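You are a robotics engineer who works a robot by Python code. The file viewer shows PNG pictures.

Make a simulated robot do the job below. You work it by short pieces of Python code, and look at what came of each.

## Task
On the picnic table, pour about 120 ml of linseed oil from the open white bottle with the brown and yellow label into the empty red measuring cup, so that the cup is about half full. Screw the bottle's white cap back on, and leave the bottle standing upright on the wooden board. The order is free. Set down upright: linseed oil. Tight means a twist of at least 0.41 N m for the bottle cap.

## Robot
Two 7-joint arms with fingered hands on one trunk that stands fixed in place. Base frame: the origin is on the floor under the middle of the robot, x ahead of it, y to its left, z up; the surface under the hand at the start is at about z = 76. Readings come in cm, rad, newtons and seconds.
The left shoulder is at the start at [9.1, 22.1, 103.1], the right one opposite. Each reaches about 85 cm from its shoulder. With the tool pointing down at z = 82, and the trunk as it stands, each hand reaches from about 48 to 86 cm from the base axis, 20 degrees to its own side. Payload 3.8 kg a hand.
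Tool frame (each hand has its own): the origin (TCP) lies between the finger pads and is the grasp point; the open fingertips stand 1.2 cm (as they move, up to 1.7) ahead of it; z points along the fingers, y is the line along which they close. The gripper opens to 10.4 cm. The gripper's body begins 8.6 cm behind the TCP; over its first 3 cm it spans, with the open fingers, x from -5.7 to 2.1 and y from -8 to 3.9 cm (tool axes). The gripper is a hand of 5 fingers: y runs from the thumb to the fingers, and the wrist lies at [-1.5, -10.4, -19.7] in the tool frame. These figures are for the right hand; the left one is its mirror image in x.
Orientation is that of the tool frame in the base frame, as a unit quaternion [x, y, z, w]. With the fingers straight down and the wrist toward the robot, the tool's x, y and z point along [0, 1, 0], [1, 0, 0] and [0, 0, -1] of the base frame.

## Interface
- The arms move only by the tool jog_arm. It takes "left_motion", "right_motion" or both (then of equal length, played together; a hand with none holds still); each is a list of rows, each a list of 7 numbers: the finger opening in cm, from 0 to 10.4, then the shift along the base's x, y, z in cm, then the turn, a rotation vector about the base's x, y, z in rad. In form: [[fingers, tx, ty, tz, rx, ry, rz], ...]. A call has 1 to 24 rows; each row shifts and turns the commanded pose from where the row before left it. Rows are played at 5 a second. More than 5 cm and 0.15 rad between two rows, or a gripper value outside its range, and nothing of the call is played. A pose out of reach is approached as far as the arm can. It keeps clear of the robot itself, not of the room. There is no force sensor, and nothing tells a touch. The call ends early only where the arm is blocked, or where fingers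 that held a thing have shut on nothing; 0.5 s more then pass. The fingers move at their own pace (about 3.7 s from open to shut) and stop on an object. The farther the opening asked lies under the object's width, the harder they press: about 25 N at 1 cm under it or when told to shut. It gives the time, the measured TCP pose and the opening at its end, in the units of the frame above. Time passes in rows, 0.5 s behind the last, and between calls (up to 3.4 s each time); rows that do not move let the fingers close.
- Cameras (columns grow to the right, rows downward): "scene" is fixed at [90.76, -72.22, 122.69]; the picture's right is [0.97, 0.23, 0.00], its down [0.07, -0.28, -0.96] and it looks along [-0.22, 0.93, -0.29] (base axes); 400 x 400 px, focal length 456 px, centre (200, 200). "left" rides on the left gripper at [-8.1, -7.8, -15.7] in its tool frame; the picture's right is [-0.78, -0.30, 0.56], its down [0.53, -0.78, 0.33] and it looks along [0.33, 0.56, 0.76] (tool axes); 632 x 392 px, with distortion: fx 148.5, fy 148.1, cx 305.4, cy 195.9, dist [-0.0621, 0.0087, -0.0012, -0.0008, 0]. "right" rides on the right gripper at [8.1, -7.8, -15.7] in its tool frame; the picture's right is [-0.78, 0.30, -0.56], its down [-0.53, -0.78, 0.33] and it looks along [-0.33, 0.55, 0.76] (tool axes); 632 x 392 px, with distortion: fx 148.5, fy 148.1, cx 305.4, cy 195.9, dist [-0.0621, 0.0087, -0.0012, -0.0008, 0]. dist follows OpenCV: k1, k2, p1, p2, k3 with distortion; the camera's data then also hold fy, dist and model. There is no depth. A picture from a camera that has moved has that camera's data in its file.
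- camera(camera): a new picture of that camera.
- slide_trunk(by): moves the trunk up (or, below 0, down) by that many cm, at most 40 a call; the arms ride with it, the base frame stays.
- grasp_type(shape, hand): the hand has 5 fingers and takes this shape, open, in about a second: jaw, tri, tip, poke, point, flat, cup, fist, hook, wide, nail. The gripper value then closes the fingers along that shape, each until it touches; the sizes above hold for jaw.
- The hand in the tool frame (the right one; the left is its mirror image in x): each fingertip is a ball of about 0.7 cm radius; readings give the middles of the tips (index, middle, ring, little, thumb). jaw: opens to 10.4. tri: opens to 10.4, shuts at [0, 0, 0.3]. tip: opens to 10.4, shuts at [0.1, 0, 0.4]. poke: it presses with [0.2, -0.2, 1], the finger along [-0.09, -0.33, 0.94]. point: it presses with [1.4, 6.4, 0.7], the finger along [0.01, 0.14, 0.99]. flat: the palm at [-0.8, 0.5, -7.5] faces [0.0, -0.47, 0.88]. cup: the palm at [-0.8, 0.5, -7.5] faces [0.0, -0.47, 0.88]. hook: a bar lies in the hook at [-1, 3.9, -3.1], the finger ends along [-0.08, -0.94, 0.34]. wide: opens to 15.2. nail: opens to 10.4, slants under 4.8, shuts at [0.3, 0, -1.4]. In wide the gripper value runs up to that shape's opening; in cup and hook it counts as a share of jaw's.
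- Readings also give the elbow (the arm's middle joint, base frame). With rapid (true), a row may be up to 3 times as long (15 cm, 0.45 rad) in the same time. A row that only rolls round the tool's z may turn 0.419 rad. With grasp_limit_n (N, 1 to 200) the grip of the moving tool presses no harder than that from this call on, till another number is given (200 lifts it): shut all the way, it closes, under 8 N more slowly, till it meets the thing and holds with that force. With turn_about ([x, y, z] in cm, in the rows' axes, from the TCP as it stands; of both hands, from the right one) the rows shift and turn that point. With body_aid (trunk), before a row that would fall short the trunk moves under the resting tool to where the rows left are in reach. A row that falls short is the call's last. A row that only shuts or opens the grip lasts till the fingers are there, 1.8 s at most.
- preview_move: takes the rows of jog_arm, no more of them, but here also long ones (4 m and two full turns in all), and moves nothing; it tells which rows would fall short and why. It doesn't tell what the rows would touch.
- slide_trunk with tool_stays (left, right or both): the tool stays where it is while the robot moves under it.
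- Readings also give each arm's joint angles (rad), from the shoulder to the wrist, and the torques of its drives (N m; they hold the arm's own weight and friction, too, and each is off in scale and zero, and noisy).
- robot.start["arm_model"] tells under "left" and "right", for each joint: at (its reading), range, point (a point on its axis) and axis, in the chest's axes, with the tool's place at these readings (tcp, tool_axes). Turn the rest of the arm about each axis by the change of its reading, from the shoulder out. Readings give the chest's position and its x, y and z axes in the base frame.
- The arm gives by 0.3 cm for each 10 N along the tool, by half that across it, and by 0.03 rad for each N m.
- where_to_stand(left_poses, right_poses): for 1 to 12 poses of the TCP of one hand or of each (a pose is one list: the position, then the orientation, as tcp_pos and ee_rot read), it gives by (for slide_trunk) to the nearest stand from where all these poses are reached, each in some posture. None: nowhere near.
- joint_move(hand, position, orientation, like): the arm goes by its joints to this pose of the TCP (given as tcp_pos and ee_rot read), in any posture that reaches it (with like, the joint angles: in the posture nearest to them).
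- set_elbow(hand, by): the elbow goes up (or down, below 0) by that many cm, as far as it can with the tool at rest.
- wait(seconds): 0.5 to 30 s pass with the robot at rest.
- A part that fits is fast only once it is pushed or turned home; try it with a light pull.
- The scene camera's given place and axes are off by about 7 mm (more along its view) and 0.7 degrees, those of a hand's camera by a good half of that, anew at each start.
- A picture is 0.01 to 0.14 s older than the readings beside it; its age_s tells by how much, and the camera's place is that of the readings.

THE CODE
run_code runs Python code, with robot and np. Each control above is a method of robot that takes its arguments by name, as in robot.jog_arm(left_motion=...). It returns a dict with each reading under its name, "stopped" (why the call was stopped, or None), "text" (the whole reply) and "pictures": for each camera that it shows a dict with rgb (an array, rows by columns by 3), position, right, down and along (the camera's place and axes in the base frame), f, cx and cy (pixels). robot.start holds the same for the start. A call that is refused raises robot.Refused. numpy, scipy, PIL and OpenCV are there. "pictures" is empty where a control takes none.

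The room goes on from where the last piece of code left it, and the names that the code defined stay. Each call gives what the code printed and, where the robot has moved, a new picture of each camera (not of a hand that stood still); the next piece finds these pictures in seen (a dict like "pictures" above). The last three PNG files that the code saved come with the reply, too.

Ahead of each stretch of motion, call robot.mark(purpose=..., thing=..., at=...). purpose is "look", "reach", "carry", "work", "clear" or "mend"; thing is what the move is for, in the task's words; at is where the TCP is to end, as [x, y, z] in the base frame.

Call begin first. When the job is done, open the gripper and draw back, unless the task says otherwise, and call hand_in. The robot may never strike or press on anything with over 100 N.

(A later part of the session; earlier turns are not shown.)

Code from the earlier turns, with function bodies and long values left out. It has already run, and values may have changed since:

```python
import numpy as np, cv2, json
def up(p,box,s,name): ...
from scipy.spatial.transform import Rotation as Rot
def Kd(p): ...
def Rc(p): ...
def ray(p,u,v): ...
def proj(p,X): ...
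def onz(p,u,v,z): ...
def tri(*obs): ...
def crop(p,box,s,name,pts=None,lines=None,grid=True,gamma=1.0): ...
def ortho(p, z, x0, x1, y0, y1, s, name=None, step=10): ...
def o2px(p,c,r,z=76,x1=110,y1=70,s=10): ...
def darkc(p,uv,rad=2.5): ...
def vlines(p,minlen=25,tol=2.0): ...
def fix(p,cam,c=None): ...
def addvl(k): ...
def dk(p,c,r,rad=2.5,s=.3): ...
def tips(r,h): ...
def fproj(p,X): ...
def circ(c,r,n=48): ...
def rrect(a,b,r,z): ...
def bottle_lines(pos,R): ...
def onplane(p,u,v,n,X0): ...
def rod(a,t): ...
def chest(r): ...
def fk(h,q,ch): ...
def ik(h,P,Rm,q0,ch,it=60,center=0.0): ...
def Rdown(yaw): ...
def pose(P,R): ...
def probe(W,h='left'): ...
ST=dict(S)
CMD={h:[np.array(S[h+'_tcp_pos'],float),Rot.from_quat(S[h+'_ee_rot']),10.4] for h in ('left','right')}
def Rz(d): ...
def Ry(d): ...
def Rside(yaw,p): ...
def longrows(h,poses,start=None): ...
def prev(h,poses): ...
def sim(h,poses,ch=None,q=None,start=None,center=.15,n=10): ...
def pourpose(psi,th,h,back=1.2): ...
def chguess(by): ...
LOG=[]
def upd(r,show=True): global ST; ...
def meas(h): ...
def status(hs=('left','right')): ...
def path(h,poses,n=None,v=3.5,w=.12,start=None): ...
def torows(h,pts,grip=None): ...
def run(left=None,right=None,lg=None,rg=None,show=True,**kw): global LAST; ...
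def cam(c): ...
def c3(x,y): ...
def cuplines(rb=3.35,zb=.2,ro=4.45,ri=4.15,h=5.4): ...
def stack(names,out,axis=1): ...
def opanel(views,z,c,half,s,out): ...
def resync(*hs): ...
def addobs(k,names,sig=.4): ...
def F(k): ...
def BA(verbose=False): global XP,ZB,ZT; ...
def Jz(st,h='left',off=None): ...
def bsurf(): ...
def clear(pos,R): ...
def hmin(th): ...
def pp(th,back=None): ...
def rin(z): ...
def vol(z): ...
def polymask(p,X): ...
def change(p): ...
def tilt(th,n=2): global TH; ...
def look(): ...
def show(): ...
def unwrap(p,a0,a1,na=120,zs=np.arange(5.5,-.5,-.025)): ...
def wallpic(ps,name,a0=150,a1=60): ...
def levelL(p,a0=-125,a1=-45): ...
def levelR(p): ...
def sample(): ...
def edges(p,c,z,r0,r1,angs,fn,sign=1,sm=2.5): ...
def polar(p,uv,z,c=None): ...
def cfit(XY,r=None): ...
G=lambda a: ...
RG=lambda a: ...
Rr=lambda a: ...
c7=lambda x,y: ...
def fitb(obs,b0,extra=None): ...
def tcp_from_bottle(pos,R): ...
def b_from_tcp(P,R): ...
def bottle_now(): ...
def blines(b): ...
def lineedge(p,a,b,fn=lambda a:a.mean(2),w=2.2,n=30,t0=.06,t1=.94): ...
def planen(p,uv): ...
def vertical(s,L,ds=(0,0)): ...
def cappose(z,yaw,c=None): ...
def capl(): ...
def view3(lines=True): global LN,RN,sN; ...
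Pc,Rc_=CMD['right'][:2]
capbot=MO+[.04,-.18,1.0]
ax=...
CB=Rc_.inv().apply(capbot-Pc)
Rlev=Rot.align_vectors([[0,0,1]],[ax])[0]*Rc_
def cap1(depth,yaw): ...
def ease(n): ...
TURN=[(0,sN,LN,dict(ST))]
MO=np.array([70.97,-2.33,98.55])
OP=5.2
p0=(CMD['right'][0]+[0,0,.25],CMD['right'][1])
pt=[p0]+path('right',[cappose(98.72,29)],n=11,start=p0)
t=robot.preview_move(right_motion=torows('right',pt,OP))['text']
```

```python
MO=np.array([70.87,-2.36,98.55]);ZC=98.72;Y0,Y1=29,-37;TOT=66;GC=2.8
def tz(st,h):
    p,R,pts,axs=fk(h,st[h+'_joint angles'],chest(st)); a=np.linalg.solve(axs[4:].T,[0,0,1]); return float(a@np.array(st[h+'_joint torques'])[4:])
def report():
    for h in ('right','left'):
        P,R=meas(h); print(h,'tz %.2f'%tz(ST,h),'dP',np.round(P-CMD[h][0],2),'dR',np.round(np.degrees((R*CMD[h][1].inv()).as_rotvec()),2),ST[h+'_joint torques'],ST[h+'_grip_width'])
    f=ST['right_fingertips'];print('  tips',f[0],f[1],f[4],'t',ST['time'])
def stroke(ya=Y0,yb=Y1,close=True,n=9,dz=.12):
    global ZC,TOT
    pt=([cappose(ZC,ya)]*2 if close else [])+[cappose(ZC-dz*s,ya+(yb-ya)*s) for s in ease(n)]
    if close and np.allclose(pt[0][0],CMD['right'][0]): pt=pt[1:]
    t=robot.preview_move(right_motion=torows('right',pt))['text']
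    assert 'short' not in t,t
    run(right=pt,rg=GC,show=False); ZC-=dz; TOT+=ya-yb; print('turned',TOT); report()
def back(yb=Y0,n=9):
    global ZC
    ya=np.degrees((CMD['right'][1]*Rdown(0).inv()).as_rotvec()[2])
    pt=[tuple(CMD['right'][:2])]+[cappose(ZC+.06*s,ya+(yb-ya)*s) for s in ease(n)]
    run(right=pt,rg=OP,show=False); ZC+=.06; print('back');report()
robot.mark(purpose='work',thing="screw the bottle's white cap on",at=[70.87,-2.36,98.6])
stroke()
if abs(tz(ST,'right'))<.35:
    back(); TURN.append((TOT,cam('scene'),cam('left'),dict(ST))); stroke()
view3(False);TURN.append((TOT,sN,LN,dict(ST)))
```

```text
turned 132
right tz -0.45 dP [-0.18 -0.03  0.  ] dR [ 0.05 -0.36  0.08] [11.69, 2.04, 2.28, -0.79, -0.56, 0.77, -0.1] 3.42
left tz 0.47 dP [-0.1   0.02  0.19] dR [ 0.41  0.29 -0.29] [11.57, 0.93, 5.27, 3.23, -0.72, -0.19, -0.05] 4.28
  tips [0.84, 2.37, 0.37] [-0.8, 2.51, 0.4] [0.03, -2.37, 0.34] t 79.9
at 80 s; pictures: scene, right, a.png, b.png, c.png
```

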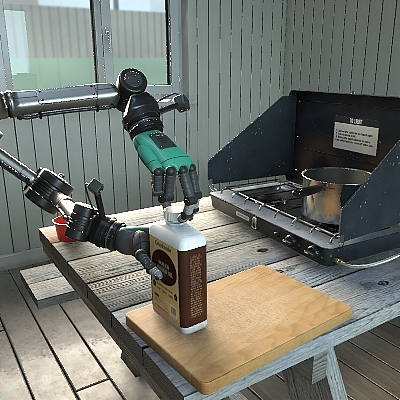

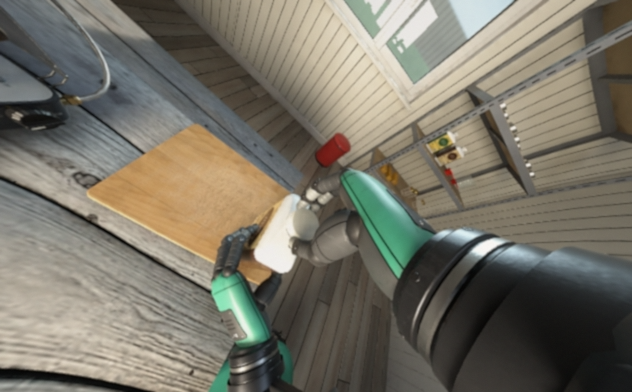

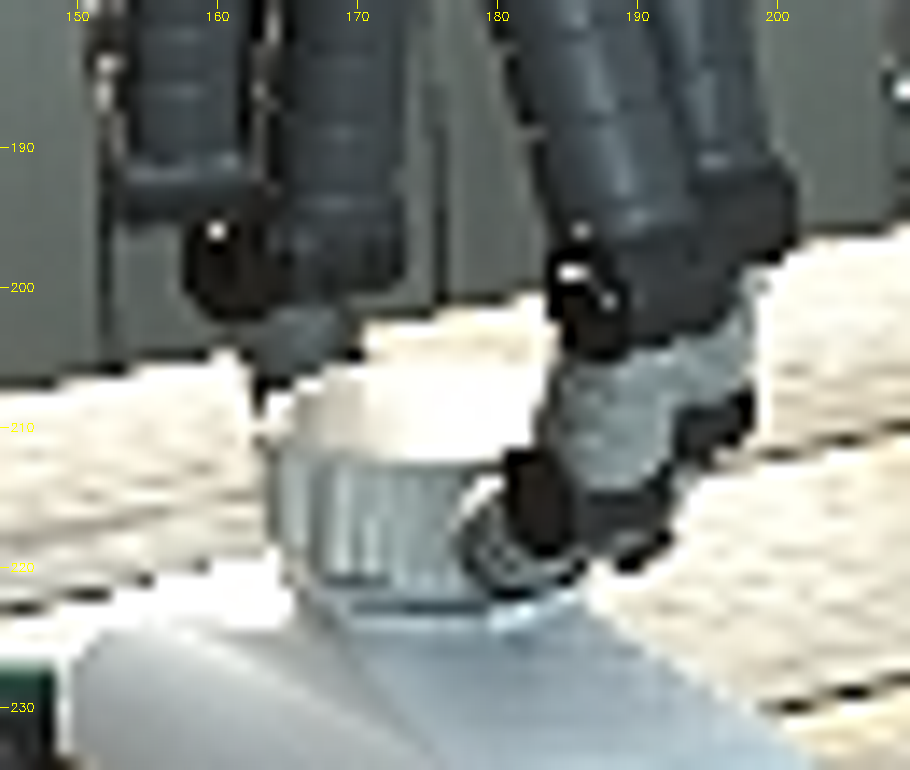

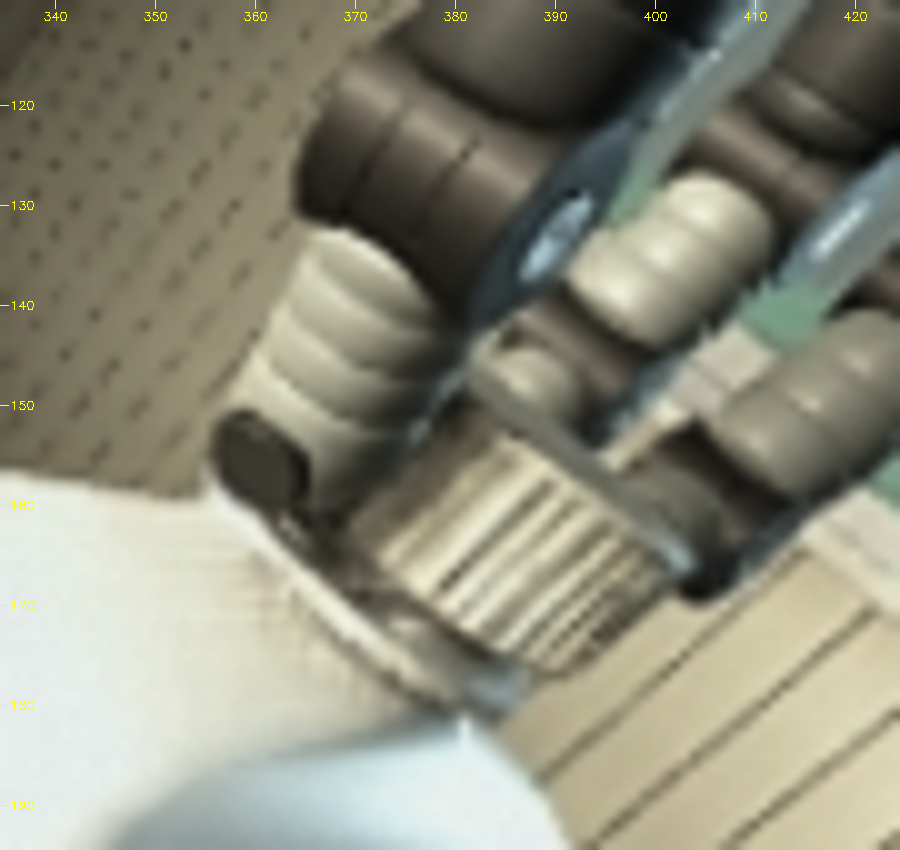

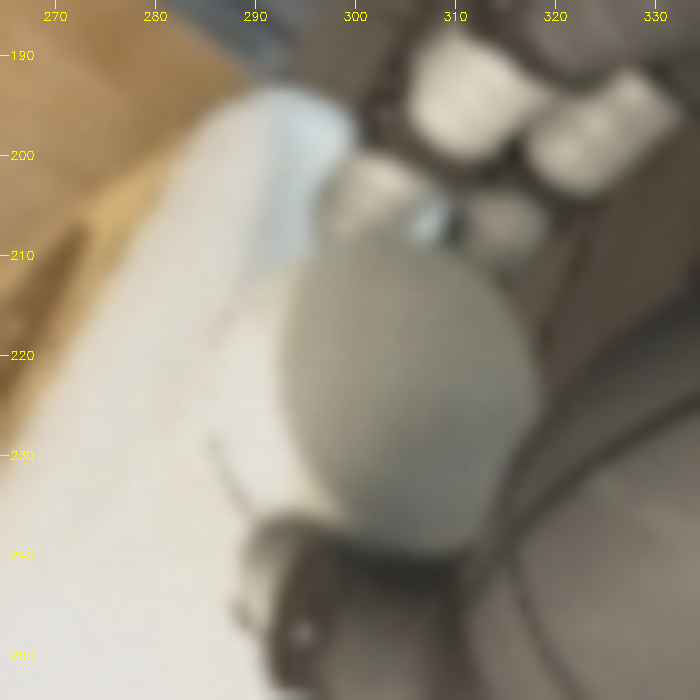

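```python
def cappose(z,yaw,c=None):
    s=(29-yaw)/66; return np.array([MO[0]+.15*s,MO[1]+.13*s,z]),Rdown(yaw)
MO=np.array([70.90,-2.35,98.55])
for k in range(2):
    back(); TURN.append((TOT,cam('scene'),cam('left'),dict(ST))); stroke()
    if ST['right_joint torques'][6]>.18: break
view3(False);TURN.append((TOT,sN,LN,dict(ST)))
```

```text
back
right tz 0.08 dP [-0.05 -0.03  0.01] dR [-0.16 -0.04  0.07] [12.58, 0.63, 7.02, 1.24, -0.08, -0.55, -0.06] 5.23
left tz -0.05 dP [-0.06  0.07  0.19] dR [ 0.41  0.29 -0.29] [11.43, 0.77, 4.52, 4.28, -0.55, 0.28, -0.09] 4.27
  tips [0.89, 3.31, 0.42] [-0.97, 3.28, 0.43] [0.0, -3.4, 0.31] t 83.1
turned 198
right tz 0.06 dP [-0.06 -0.09  0.02] dR [-0.05 -0.15 -0.02] [12.1, 1.25, 3.12, -0.27, -0.48, -0.3, 0.06] 3.32
left tz -0.45 dP [-0.03 -0.02  0.25] dR [ 0.33  0.29 -0.14] [11.17, -0.71, 4.11, 4.68, -0.57, 0.73, -0.11] 4.25
  tips [0.92, 2.32, 0.33] [-0.92, 2.36, 0.46] [-0.04, -2.49, 0.35] t 86.2
back
right tz -0.16 dP [ 0.   -0.05  0.03] dR [-0.12 -0.2  -0.08] [12.69, 0.35, 6.56, 0.42, -0.15, -0.46, 0.1] 5.22
left tz -0.04 dP [-0.06 -0.05  0.26] dR [ 0.25  0.25 -0.1 ] [11.73, 0.09, 5.13, 4.09, -0.72, 0.34, -0.11] 4.27
  tips [0.9, 3.32, 0.41] [-0.92, 3.37, 0.35] [-0.02, -3.41, 0.29] t 89.5
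turned 264
right tz 0.06 dP [ 0.02 -0.07 -0.04] dR [-0.26  0.   -0.13] [10.83, 0.6, 2.51, -0.41, -0.26, -0.19, 0.02] 3.36
left tz -0.33 dP [-0.03 -0.03  0.25] dR [ 0.25  0.25 -0.1 ] [11.85, -0.73, 4.1, 4.21, -0.56, 0.58, -0.12] 4.25
  tips [0.92, 2.4, 0.35] [-0.88, 2.46, 0.34] [-0.13, -2.5, 0.3] t 92.9
at 93 s; pictures: scene, a.png, b.png, c.png
```

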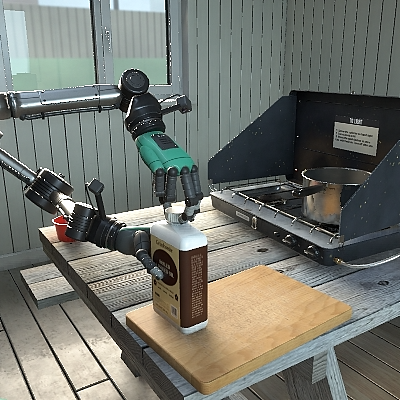

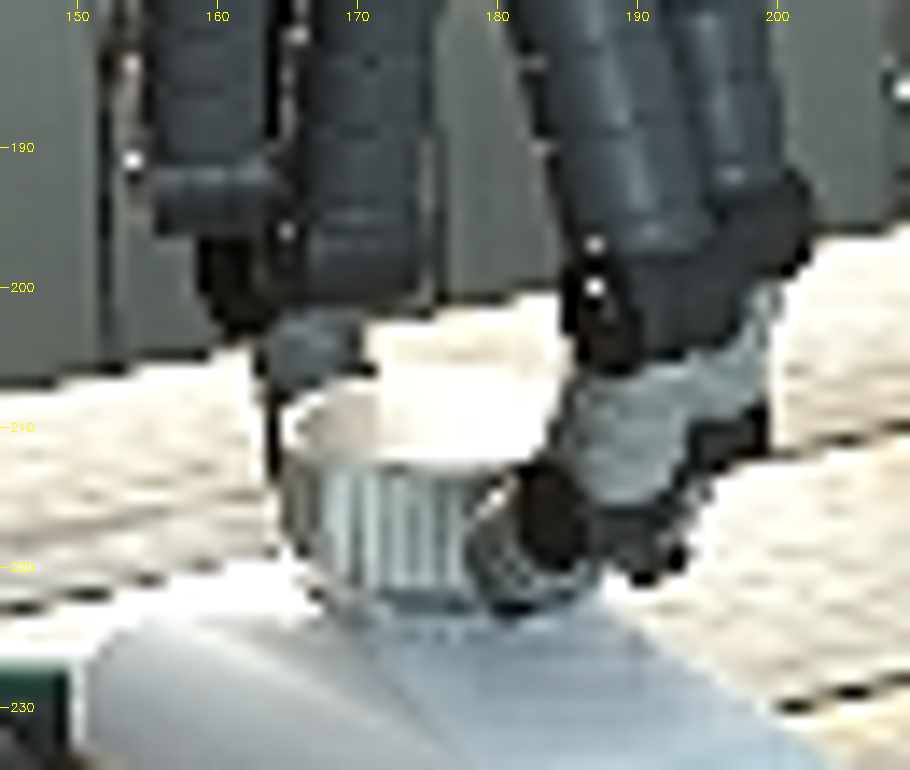

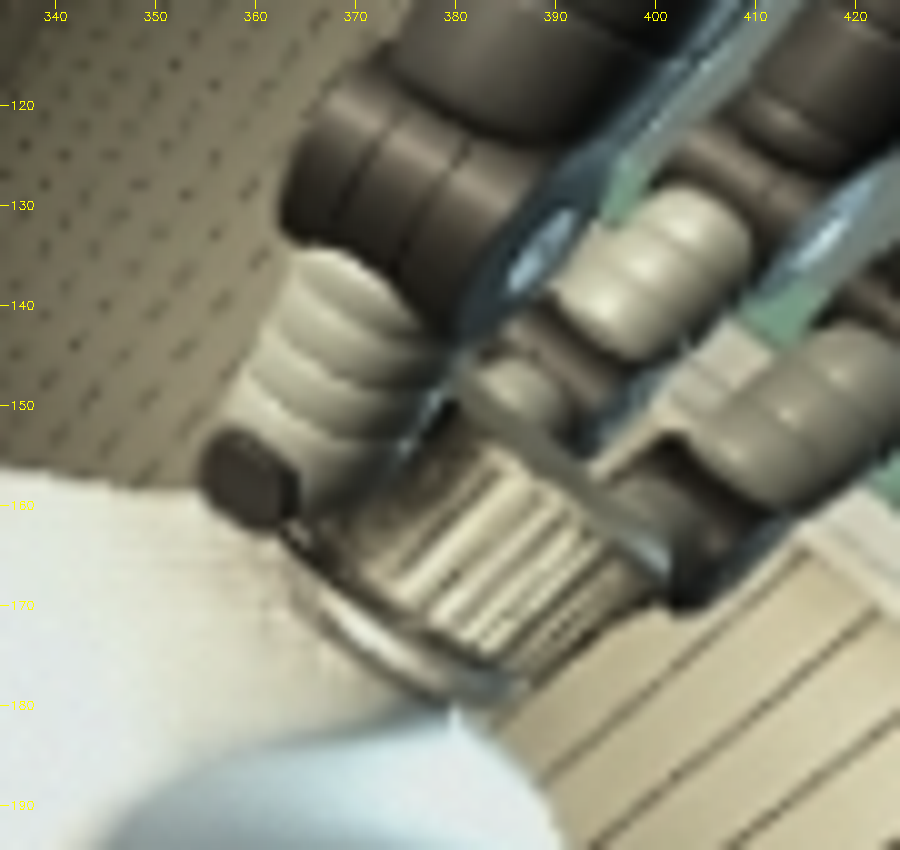

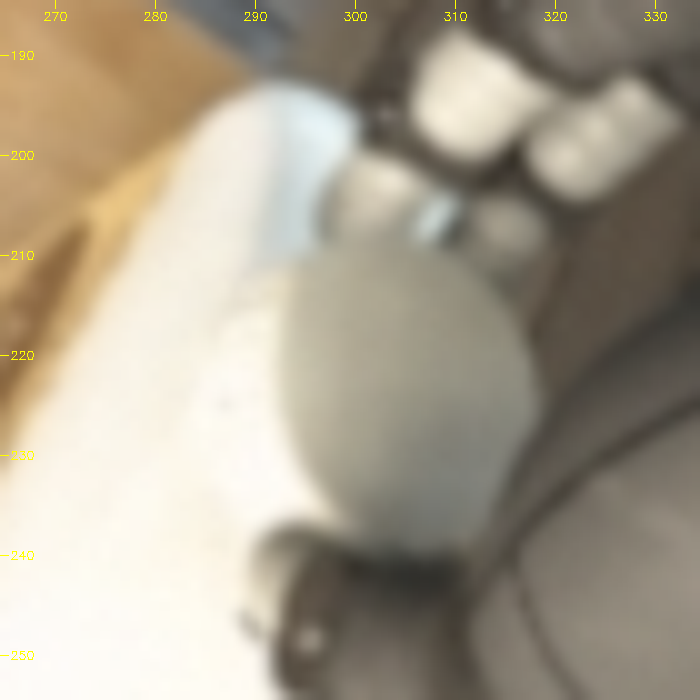

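```python
def cappose(z,yaw,c=None):
    s=(29-yaw)/66; return np.array([MO[0]+.08*s,MO[1]+.08*s,z]),Rdown(yaw)
for k in range(2):
    back(); TURN.append((TOT,cam('scene'),cam('left'),dict(ST))); stroke()
    dr=np.degrees((meas('right')[1]*CMD['right'][1].inv()).as_rotvec()[2])
    if ST['right_joint torques'][6]>.16 or dr>.45: break
view3(False);TURN.append((TOT,sN,LN,dict(ST)))
```

```text
back
right tz -0.18 dP [-0.03  0.03 -0.26] dR [ 0.1  -0.06 -0.08] [12.31, 1.29, 6.77, 0.67, -0.23, -0.57, 0.08] 5.16
left tz -0.19 dP [-0.03 -0.04  0.25] dR [ 0.5   0.08 -0.33] [11.39, 0.28, 4.55, 4.43, -0.57, 0.45, -0.08] 4.25
  tips [0.95, 3.25, 0.41] [-0.75, 3.35, 0.45] [0.01, -3.49, 0.34] t 96.4
turned 330
right tz -0.26 dP [ 0.01  0.1  -0.07] dR [ 0.2  -0.41  0.08] [11.73, 0.54, 3.21, 0.44, -0.16, 0.44, -0.03] 3.37
left tz -0.03 dP [-0.07 -0.04  0.25] dR [ 0.5   0.08 -0.33] [11.31, 0.46, 4.54, 3.95, -0.7, 0.31, -0.13] 4.25
  tips [0.87, 2.26, 0.37] [-0.9, 2.5, 0.45] [0.06, -2.39, 0.28] t 99.7
back
right tz -0.13 dP [-0.12 -0.1  -0.17] dR [-0.12 -0.2  -0.18] [12.63, 1.34, 6.92, 0.68, -0.26, -0.58, 0.02] 5.19
left tz -0.18 dP [-0.04 -0.05  0.24] dR [ 0.51  0.21 -0.02] [11.9, 0.17, 4.67, 4.12, -0.67, 0.51, -0.06] 4.25
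  tips [0.94, 3.33, 0.43] [-0.89, 3.32, 0.4] [0.01, -3.42, 0.24] t 103.6
turned 396
right tz -0.69 dP [-0.09 -0.07 -0.03] dR [ 0.31 -0.36  0.13] [10.63, 2.55, 2.48, -0.06, -0.61, 1.14, -0.08] 3.08
left tz 1.14 dP [-0.15 -0.12  0.37] dR [ 0.42  0.06 -0.67] [11.0, 1.82, 5.44, 1.42, -0.75, -0.87, 0.03] 4.32
  tips [0.8, 1.87, 0.25] [-0.89, 2.45, 0.48] [0.5, -2.29, 0.35] t 106.9
at 107 s; pictures: scene, a.png, b.png, c.png
```

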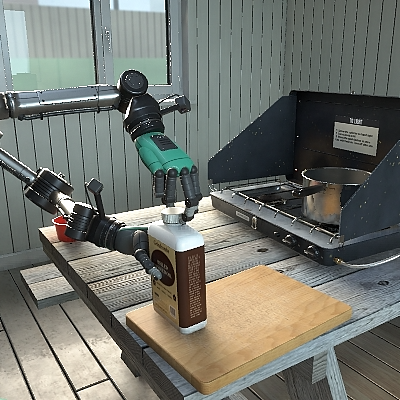

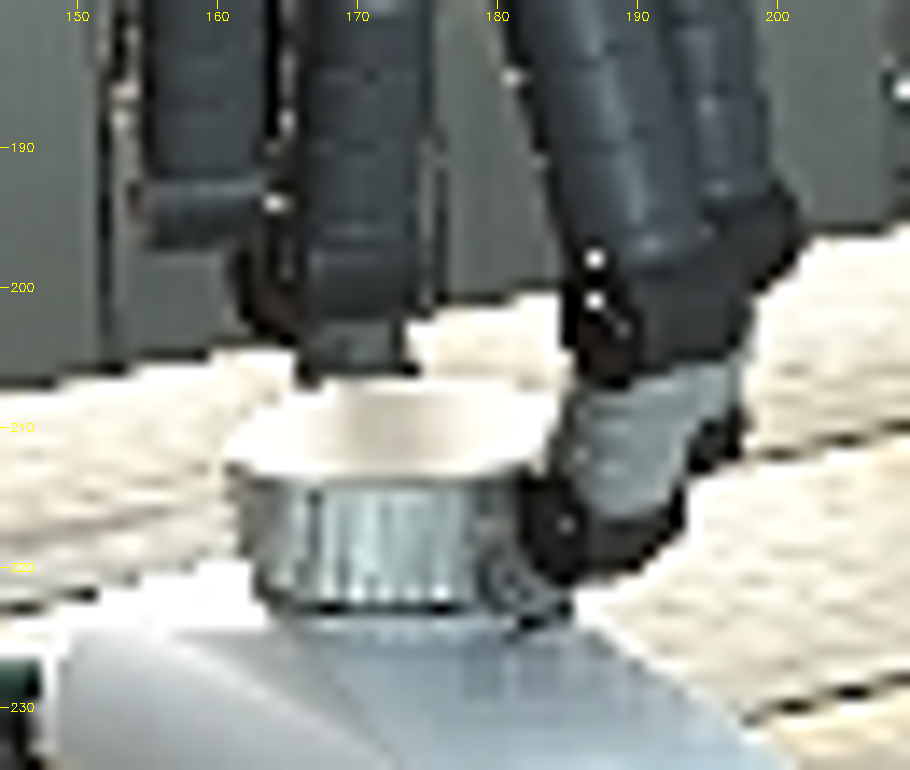

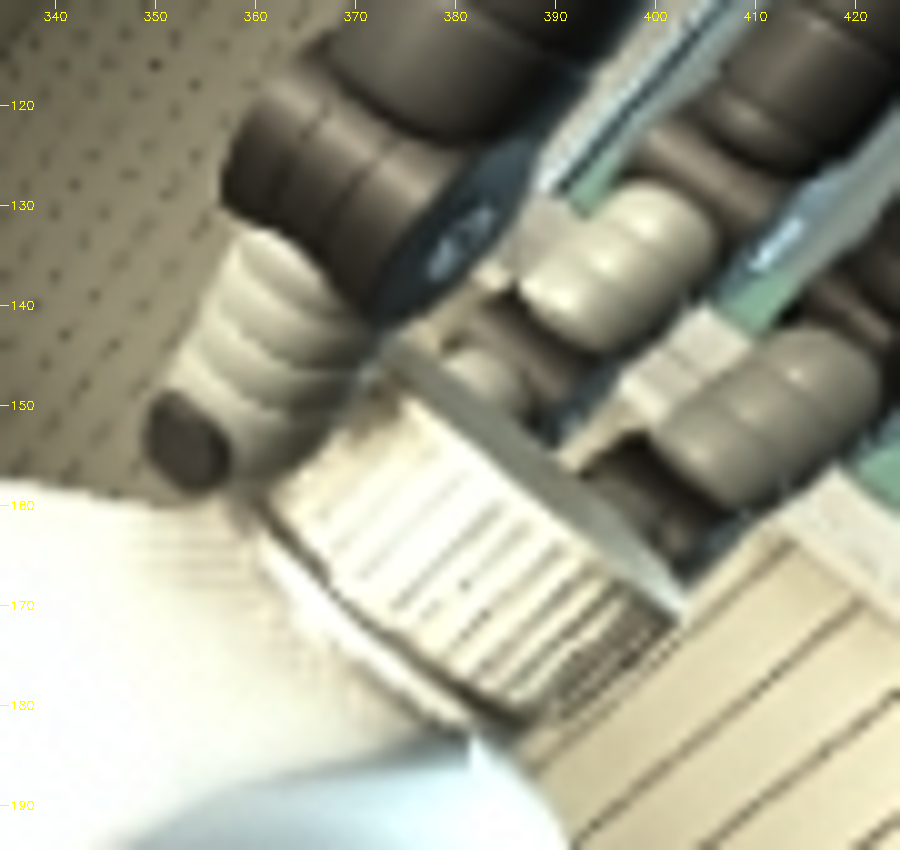

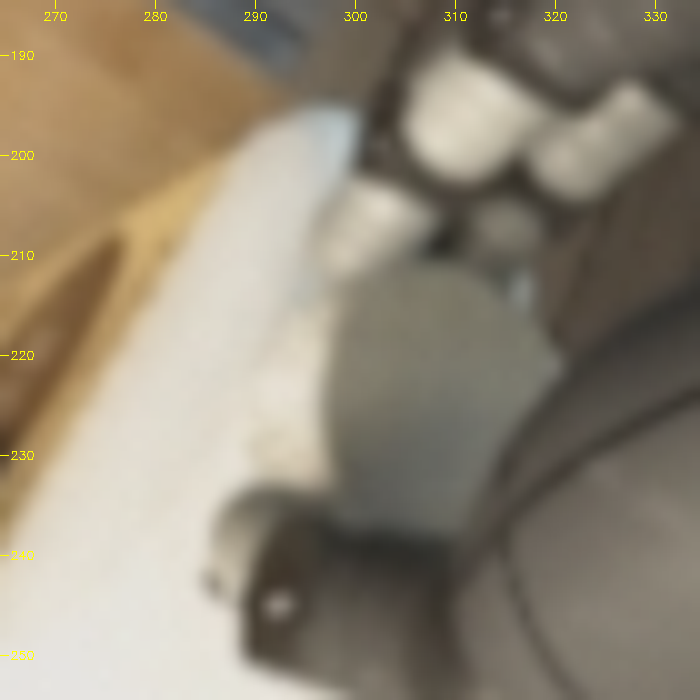

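```python
print(robot.camera(camera='right').keys())
def JT(st,h,X):
    p,R,pts,axs=fk(h,st[h+'_joint angles'],chest(st)); return np.c_[np.cross(axs,X-pts)/100,axs]
ends=[l for l in LOG if l['time']>79 and l['right_grip_width']<4]
for l in ends: print(l['time'],l['right_joint angles'],l['right_joint torques'])
SIG=np.array([.4,.35,.35,.3,.07,.07,.04])
def wrench(st,h,tau0,X,cols=(0,1,2,5),tau=None):
    A=JT(st,h,X)[:,cols]/SIG[:,None]; d=((np.array(st[h+'_joint torques']) if tau is None else tau)-tau0)/SIG
    x=np.linalg.lstsq(A,d,rcond=None)[0]; return x,np.sqrt(np.diag(np.linalg.inv(A.T@A))),np.round(A@x-d,1)
t0r=np.mean([l['right_joint torques'] for l in ends[:4]],0)
t0l=np.mean([l['left_joint torques'] for l in LOG if l['time']>76 and l['right_grip_width']>4],0)
X=np.array([70.4,-2.7,98.1])
print(JT(ST,'right',X))
for l in ends:
    print(l['time'],'R',*wrench(l,'right',t0r,X));print('      L',*wrench(l,'left',t0l,X))
crop(LN,(250,135,405,280),7,'a.png');crop(TURN[-2][2],(250,135,405,280),7,'b.png')
crop(sN,(125,180,225,345),6,'c1.png');crop(TURN[-2][1],(125,180,225,345),6,'c2.png');stack(['c2.png','c1.png'],'c.png')
import os;os.remove('c1.png');os.remove('c2.png')
```

```text
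dict_keys(['stopped', 'text', 'taken', 'pictures'])
79.9 [1.962, -0.086, -1.705, 0.637, -1.967, 1.497, -1.777] [11.69, 2.04, 2.28, -0.79, -0.56, 0.77, -0.1]
86.2 [1.962, -0.11, -1.714, 0.593, -1.96, 1.491, -1.791] [12.1, 1.25, 3.12, -0.27, -0.48, -0.3, 0.06]
92.9 [1.96, -0.122, -1.721, 0.572, -1.951, 1.489, -1.801] [10.83, 0.6, 2.51, -0.41, -0.26, -0.19, 0.02]
99.7 [1.963, -0.101, -1.726, 0.613, -1.95, 1.485, -1.78] [11.73, 0.54, 3.21, 0.44, -0.16, 0.44, -0.03]
106.9 [1.963, -0.099, -1.728, 0.614, -1.943, 1.48, -1.78] [10.63, 2.55, 2.48, -0.06, -0.61, 1.14, -0.08]
[[ 0.12  -0.     0.639 -0.    -1.    -0.   ]
 [ 0.192 -0.603  0.038  0.196  0.    -0.981]
 [-0.05   0.242  0.128  0.976  0.099  0.195]
 [-0.16   0.307 -0.084 -0.209  0.155  0.965]
 [-0.126  0.157 -0.097  0.76   0.647  0.06 ]
 [-0.158 -0.151 -0.03  -0.497  0.639 -0.587]
 [ 0.029  0.026  0.006  0.486 -0.356 -0.798]]
79.9 R [-1.577 -2.197  0.451 -0.021] [0.415 0.278 0.604 0.046] [-0.   0.4  0.3  0.2  0.1 -0.   0. ]
      L [ 2.243 -1.453 -0.213  0.694] [1.236 0.724 0.335 0.16 ] [ 0.4 -1.2 -0.4  0.9  1.6 -0.1  1. ]
86.2 R [1.964 0.879 0.359 0.019] [0.41  0.28  0.608 0.046] [-0.1 -0.9 -0.5 -0.1 -0.3  0.1  0. ]
      L [-1.907  0.313 -0.108 -0.263] [1.24  0.728 0.335 0.16 ] [ 0.3  2.1  0.5  0.5 -0.9 -0.4 -1.5]
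92.9 R [ 1.649  0.852 -1.598  0.036] [0.411 0.282 0.609 0.046] [-0.2  0.6  0.6  1.1 -0.2  0.   0.1]
      L [ 0.646 -1.018  0.099 -0.049] [1.241 0.728 0.335 0.16 ] [-0.3  1.7  1.3  0.8 -0.7 -0.4 -1.5]
99.7 R [-2.029  0.418  0.805 -0.028] [0.417 0.282 0.606 0.046] [ 0.3 -0.  -0.4 -1.1  0.5 -0.1 -0.1]
      L [-0.215 -0.529 -0.297  0.18 ] [1.239 0.727 0.335 0.16 ] [ 0.2 -0.7  0.1  0.9  1.2 -0.2  0.5]
106.9 R [-2.474 -3.126 -0.432 -0.099] [0.418 0.281 0.607 0.046] [ 1.   0.1 -1.2 -2.7  1.5 -0.4 -0.3]
      L [ 4.43  -2.083 -1.209  1.308] [1.247 0.736 0.334 0.161] [ 0.9 -1.9 -0.2  2.8  3.7 -0.6  1.5]
at 107 s; pictures: a.png, b.png, c.png
```

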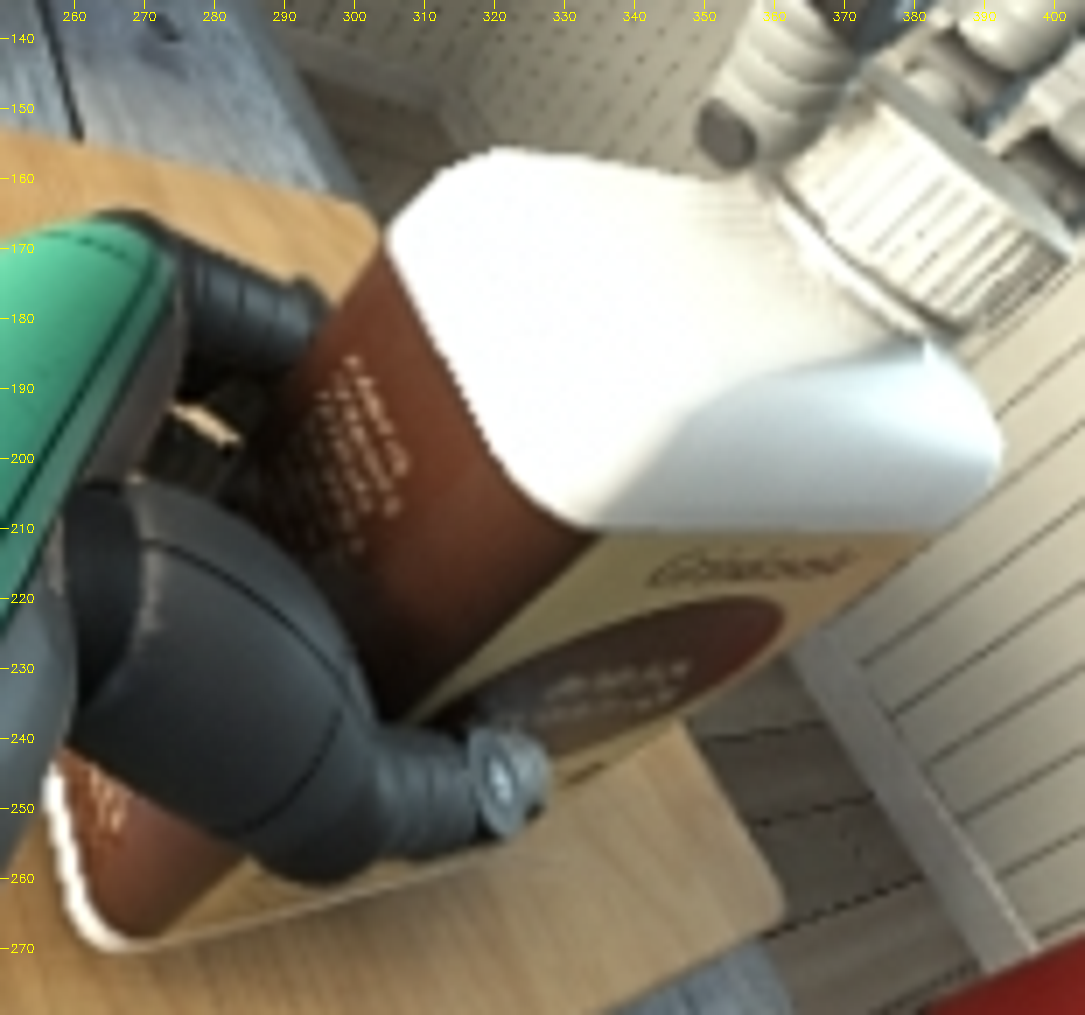

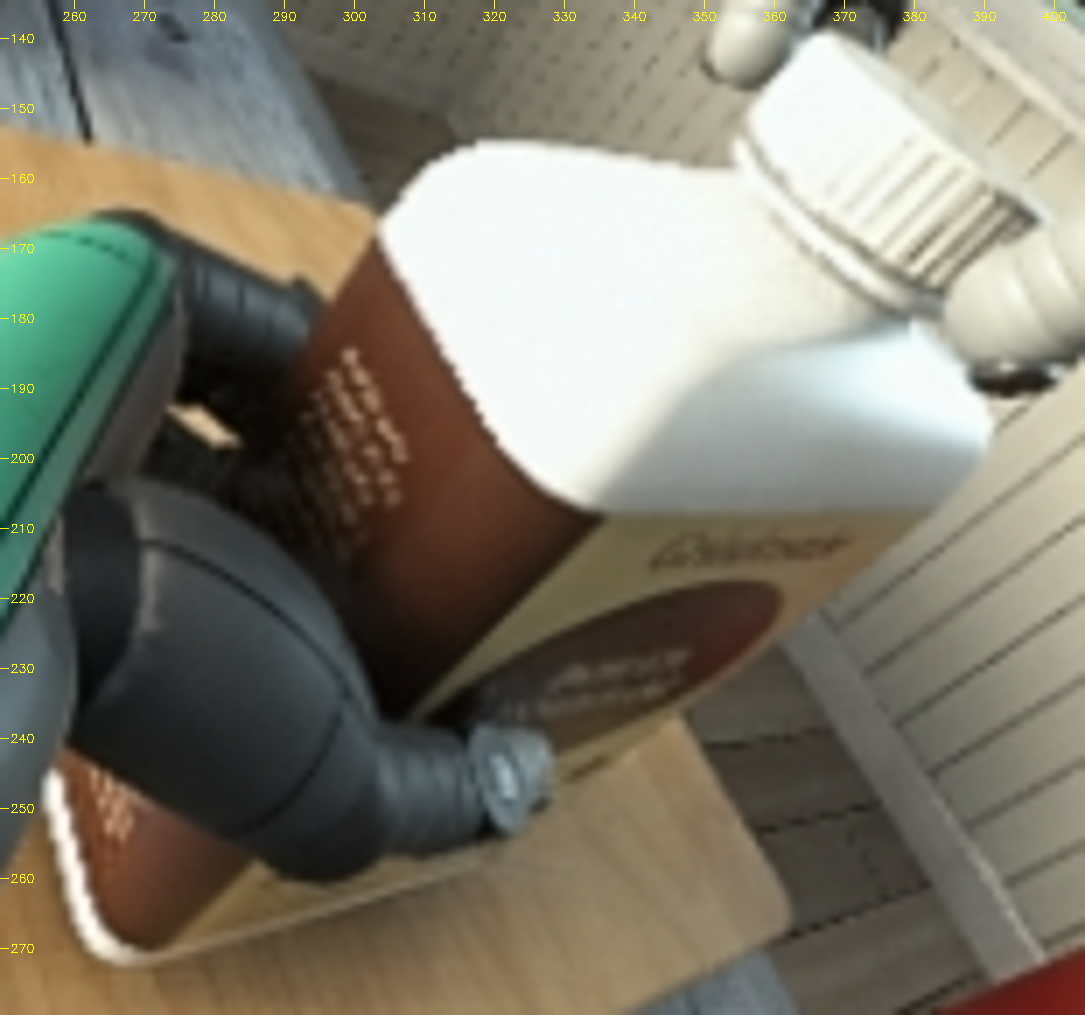

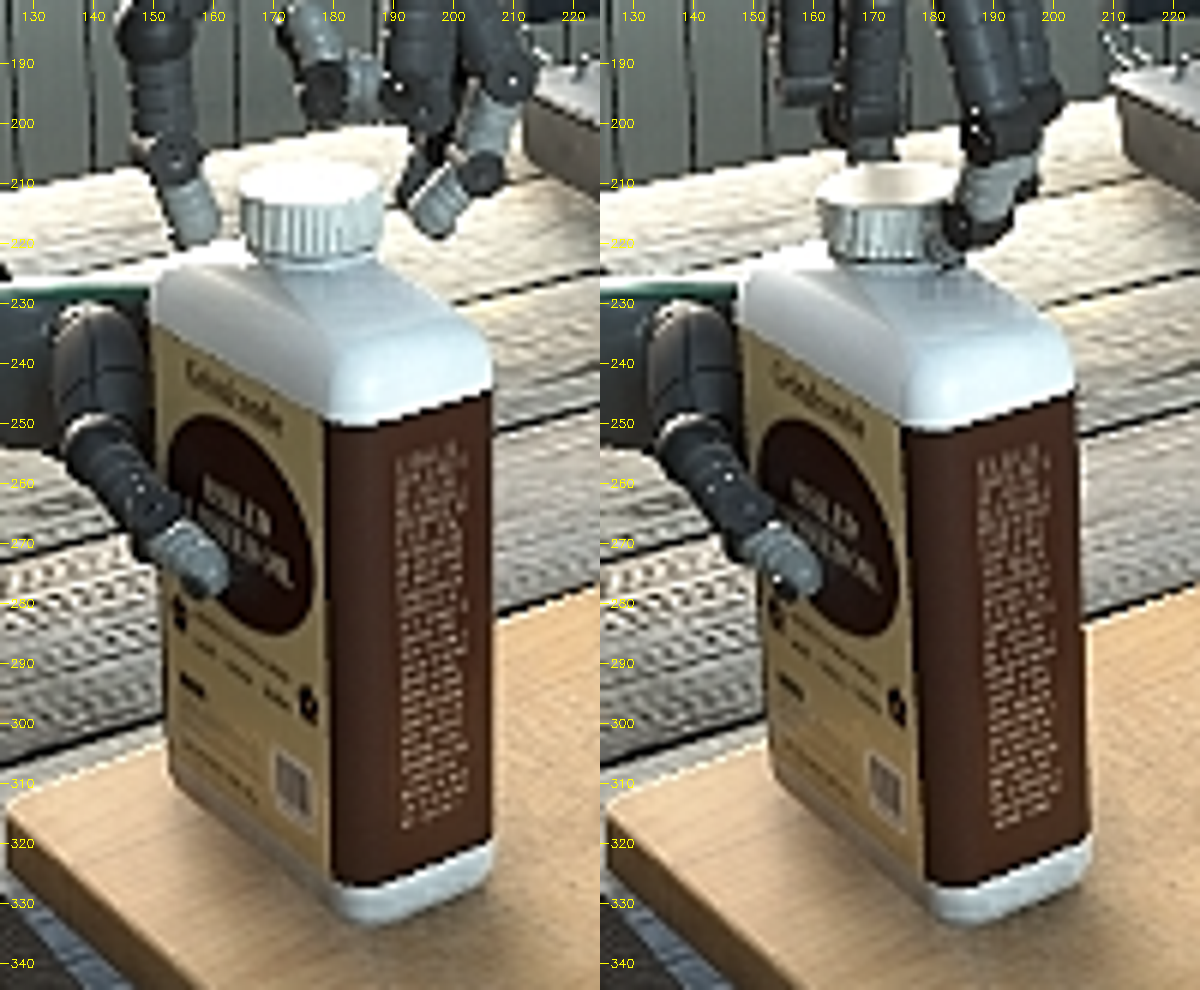

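```python
def twist(st):
    p,R,pts,axs=fk('right',st['right_joint angles'],chest(st)); M=np.linalg.solve(axs[4:],np.array(st['right_joint torques'])[4:])
    r=p+R@[0,0,.37]-pts[5]; r/=np.linalg.norm(r); return float(M@r/(r@R[:,2])),R.T@M
def rep():
    P,R=meas('right'); f=ST['right_fingertips']; tw,M=twist(ST)
    print('yaw %.0f twist %.2f'%(np.degrees((CMD['right'][1]*Rdown(0).inv()).as_rotvec()[2]),tw),'M',np.round(M,2),'dRz %.2f'%np.degrees((R*CMD['right'][1].inv()).as_rotvec()[2]),'dP',np.round(P-CMD['right'][0],2),'w',ST['right_grip_width'],f[0],f[1],f[4],'Ltz %.2f'%tz(ST,'left'))
for l in LOG:
    if l['time']>76: print(l['time'],l['right_grip_width'],round(twist(l)[0],2),np.round(twist(l)[1],2))
OP=5.4
robot.mark(purpose='work',thing="screw the bottle's white cap tight",at=[70.9,-2.35,98.4])
back(); rep(); TURN.append((TOT,cam('scene'),cam('left'),dict(ST)))
run(right=[cappose(ZC,29)],rg=1.5,show=False,grasp_limit_n=60); rep()
run(right=[cappose(ZC,26),cappose(ZC,23)],rg=1.5,show=False); rep()
view3(False);TURN.append((TOT+6,sN,LN,dict(ST)))
```

```text
77.2 5.13 -0.01 [-0.58 -0.07  0.07]
79.9 3.42 0.02 [-0.38 -0.75  0.44]
83.1 5.23 -0.12 [-0.55 -0.   -0.07]
86.2 3.32 -0.01 [-0.54  0.19 -0.06]
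89.5 5.22 0.1 [-0.5  -0.04  0.16]
92.9 3.36 -0.02 [-0.3   0.11 -0.06]
96.4 5.16 0.08 [-0.62 -0.1   0.18]
99.7 3.37 0.05 [-0.06 -0.39  0.25]
103.6 5.19 0.01 [-0.63 -0.13  0.13]
106.9 3.08 0.12 [-0.36 -1.04  0.68]
back
right tz 0.03 dP [ 0.06  0.05 -0.21] dR [0.   0.   0.33] [12.23, 1.52, 6.17, 0.79, -0.1, -0.66, -0.02] 5.46
left tz -0.12 dP [-0.04 -0.09  0.17] dR [ 0.27  0.14 -0.16] [12.11, -0.43, 4.55, 4.25, -0.66, 0.45, -0.03] 4.25
  tips [0.89, 3.44, 0.35] [-0.99, 3.45, 0.41] [-0.01, -3.47, 0.3] t 110.3
yaw 29 twist -0.08 M [-0.67  0.   -0.03] dRz 0.33 dP [ 0.06  0.05 -0.21] w 5.46 [0.89, 3.44, 0.35] [-0.99, 3.45, 0.41] [-0.01, -3.47, 0.3] Ltz -0.12
yaw 29 twist -0.09 M [-0.71 -0.22  0.08] dRz 0.07 dP [-0.1   0.06 -0.13] w 3.1 [0.71, 2.29, 0.33] [-0.98, 2.28, 0.47] [0.1, -2.52, 0.26] Ltz 0.06
yaw 23 twist -0.01 M [-0.59 -0.16  0.12] dRz 0.26 dP [-0.1   0.09 -0.12] w 2.99 [0.89, 2.15, 0.38] [-0.81, 2.33, 0.45] [-0.1, -2.44, 0.3] Ltz -0.11
at 113 s; pictures: scene, right, a.png, b.png, c.png
```

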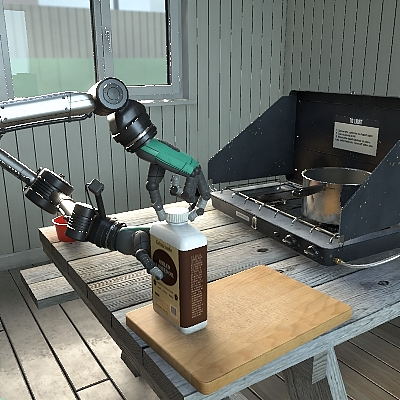

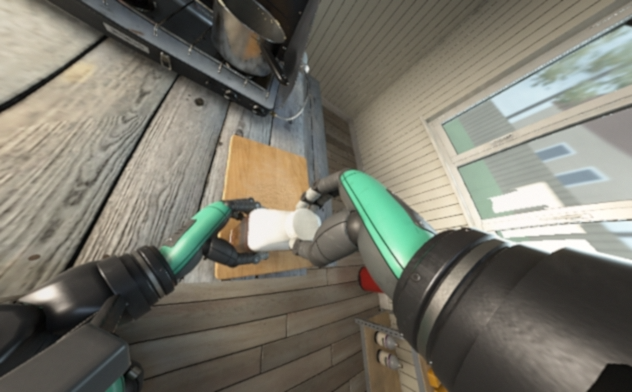

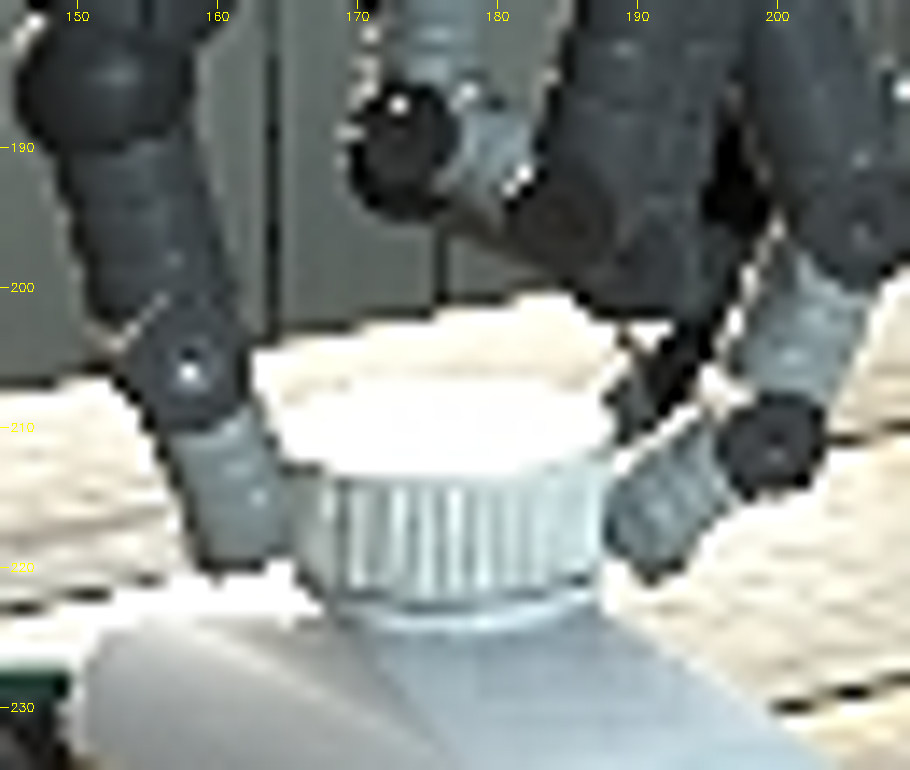

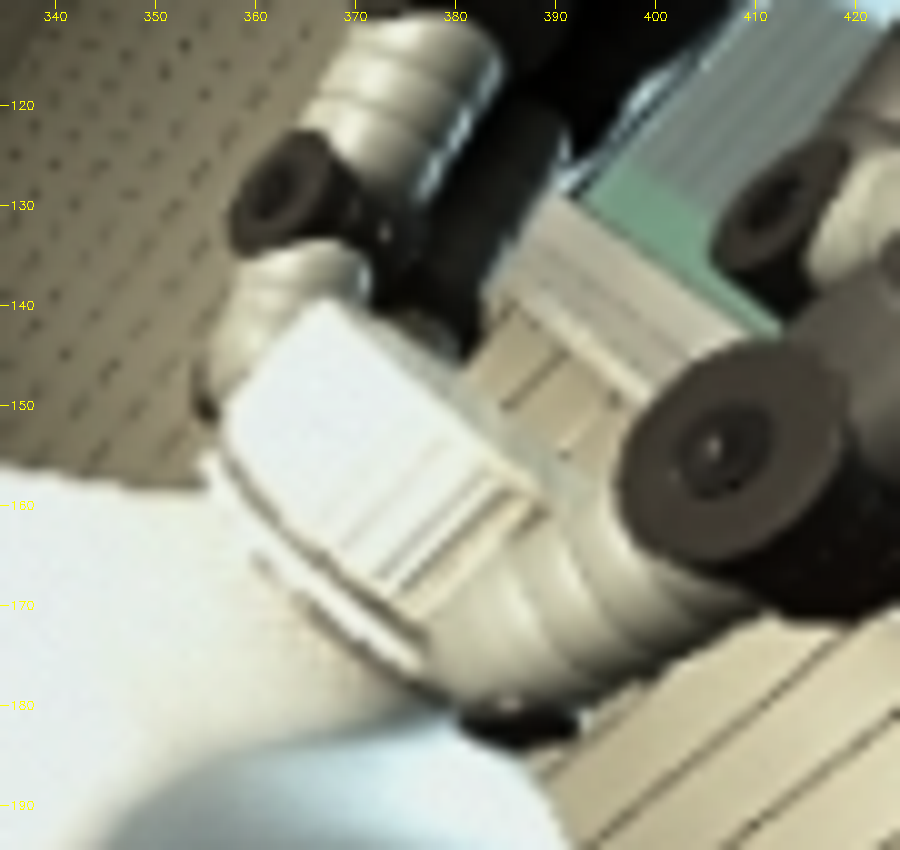

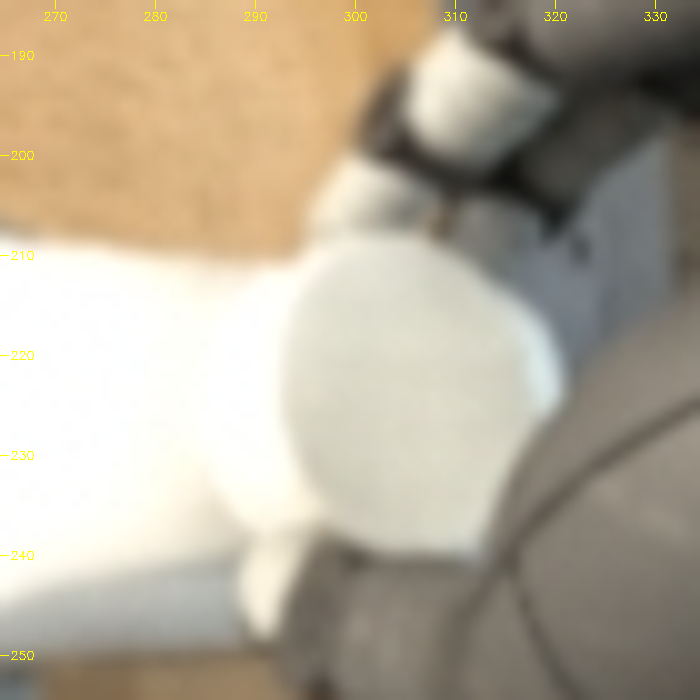

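```python
YAW=23;BIAS=.15;STEPS=[]
def cp(yaw): 
    P,R=cappose(ZC,yaw); return P-R.apply([BIAS,0,0]),R
def step(d,g=1.5):
    global YAW
    run(right=[cp(YAW-d/2),cp(YAW-d)],rg=g,show=False); YAW-=d; rep(); STEPS.append((YAW,cam('scene'),cam('left'),cam('right'),dict(ST)))
    f=ST['right_fingertips']; return twist(ST)[0],f[1][1]-f[0][1]
for k in range(4):
    tw,asym=step(8)
    if tw>.5 or abs(asym)>.4: break
view3(False)
```

```text
yaw 15 twist 0.24 M [-0.8  -0.63  0.62] dRz 0.69 dP [-0.14  0.18 -0.09] w 2.91 [0.97, 2.09, 0.33] [-0.86, 2.51, 0.39] [-0.47, -2.53, 0.25] Ltz 0.16
at 114 s; pictures: scene, right, a.png, b.png, c.png
```

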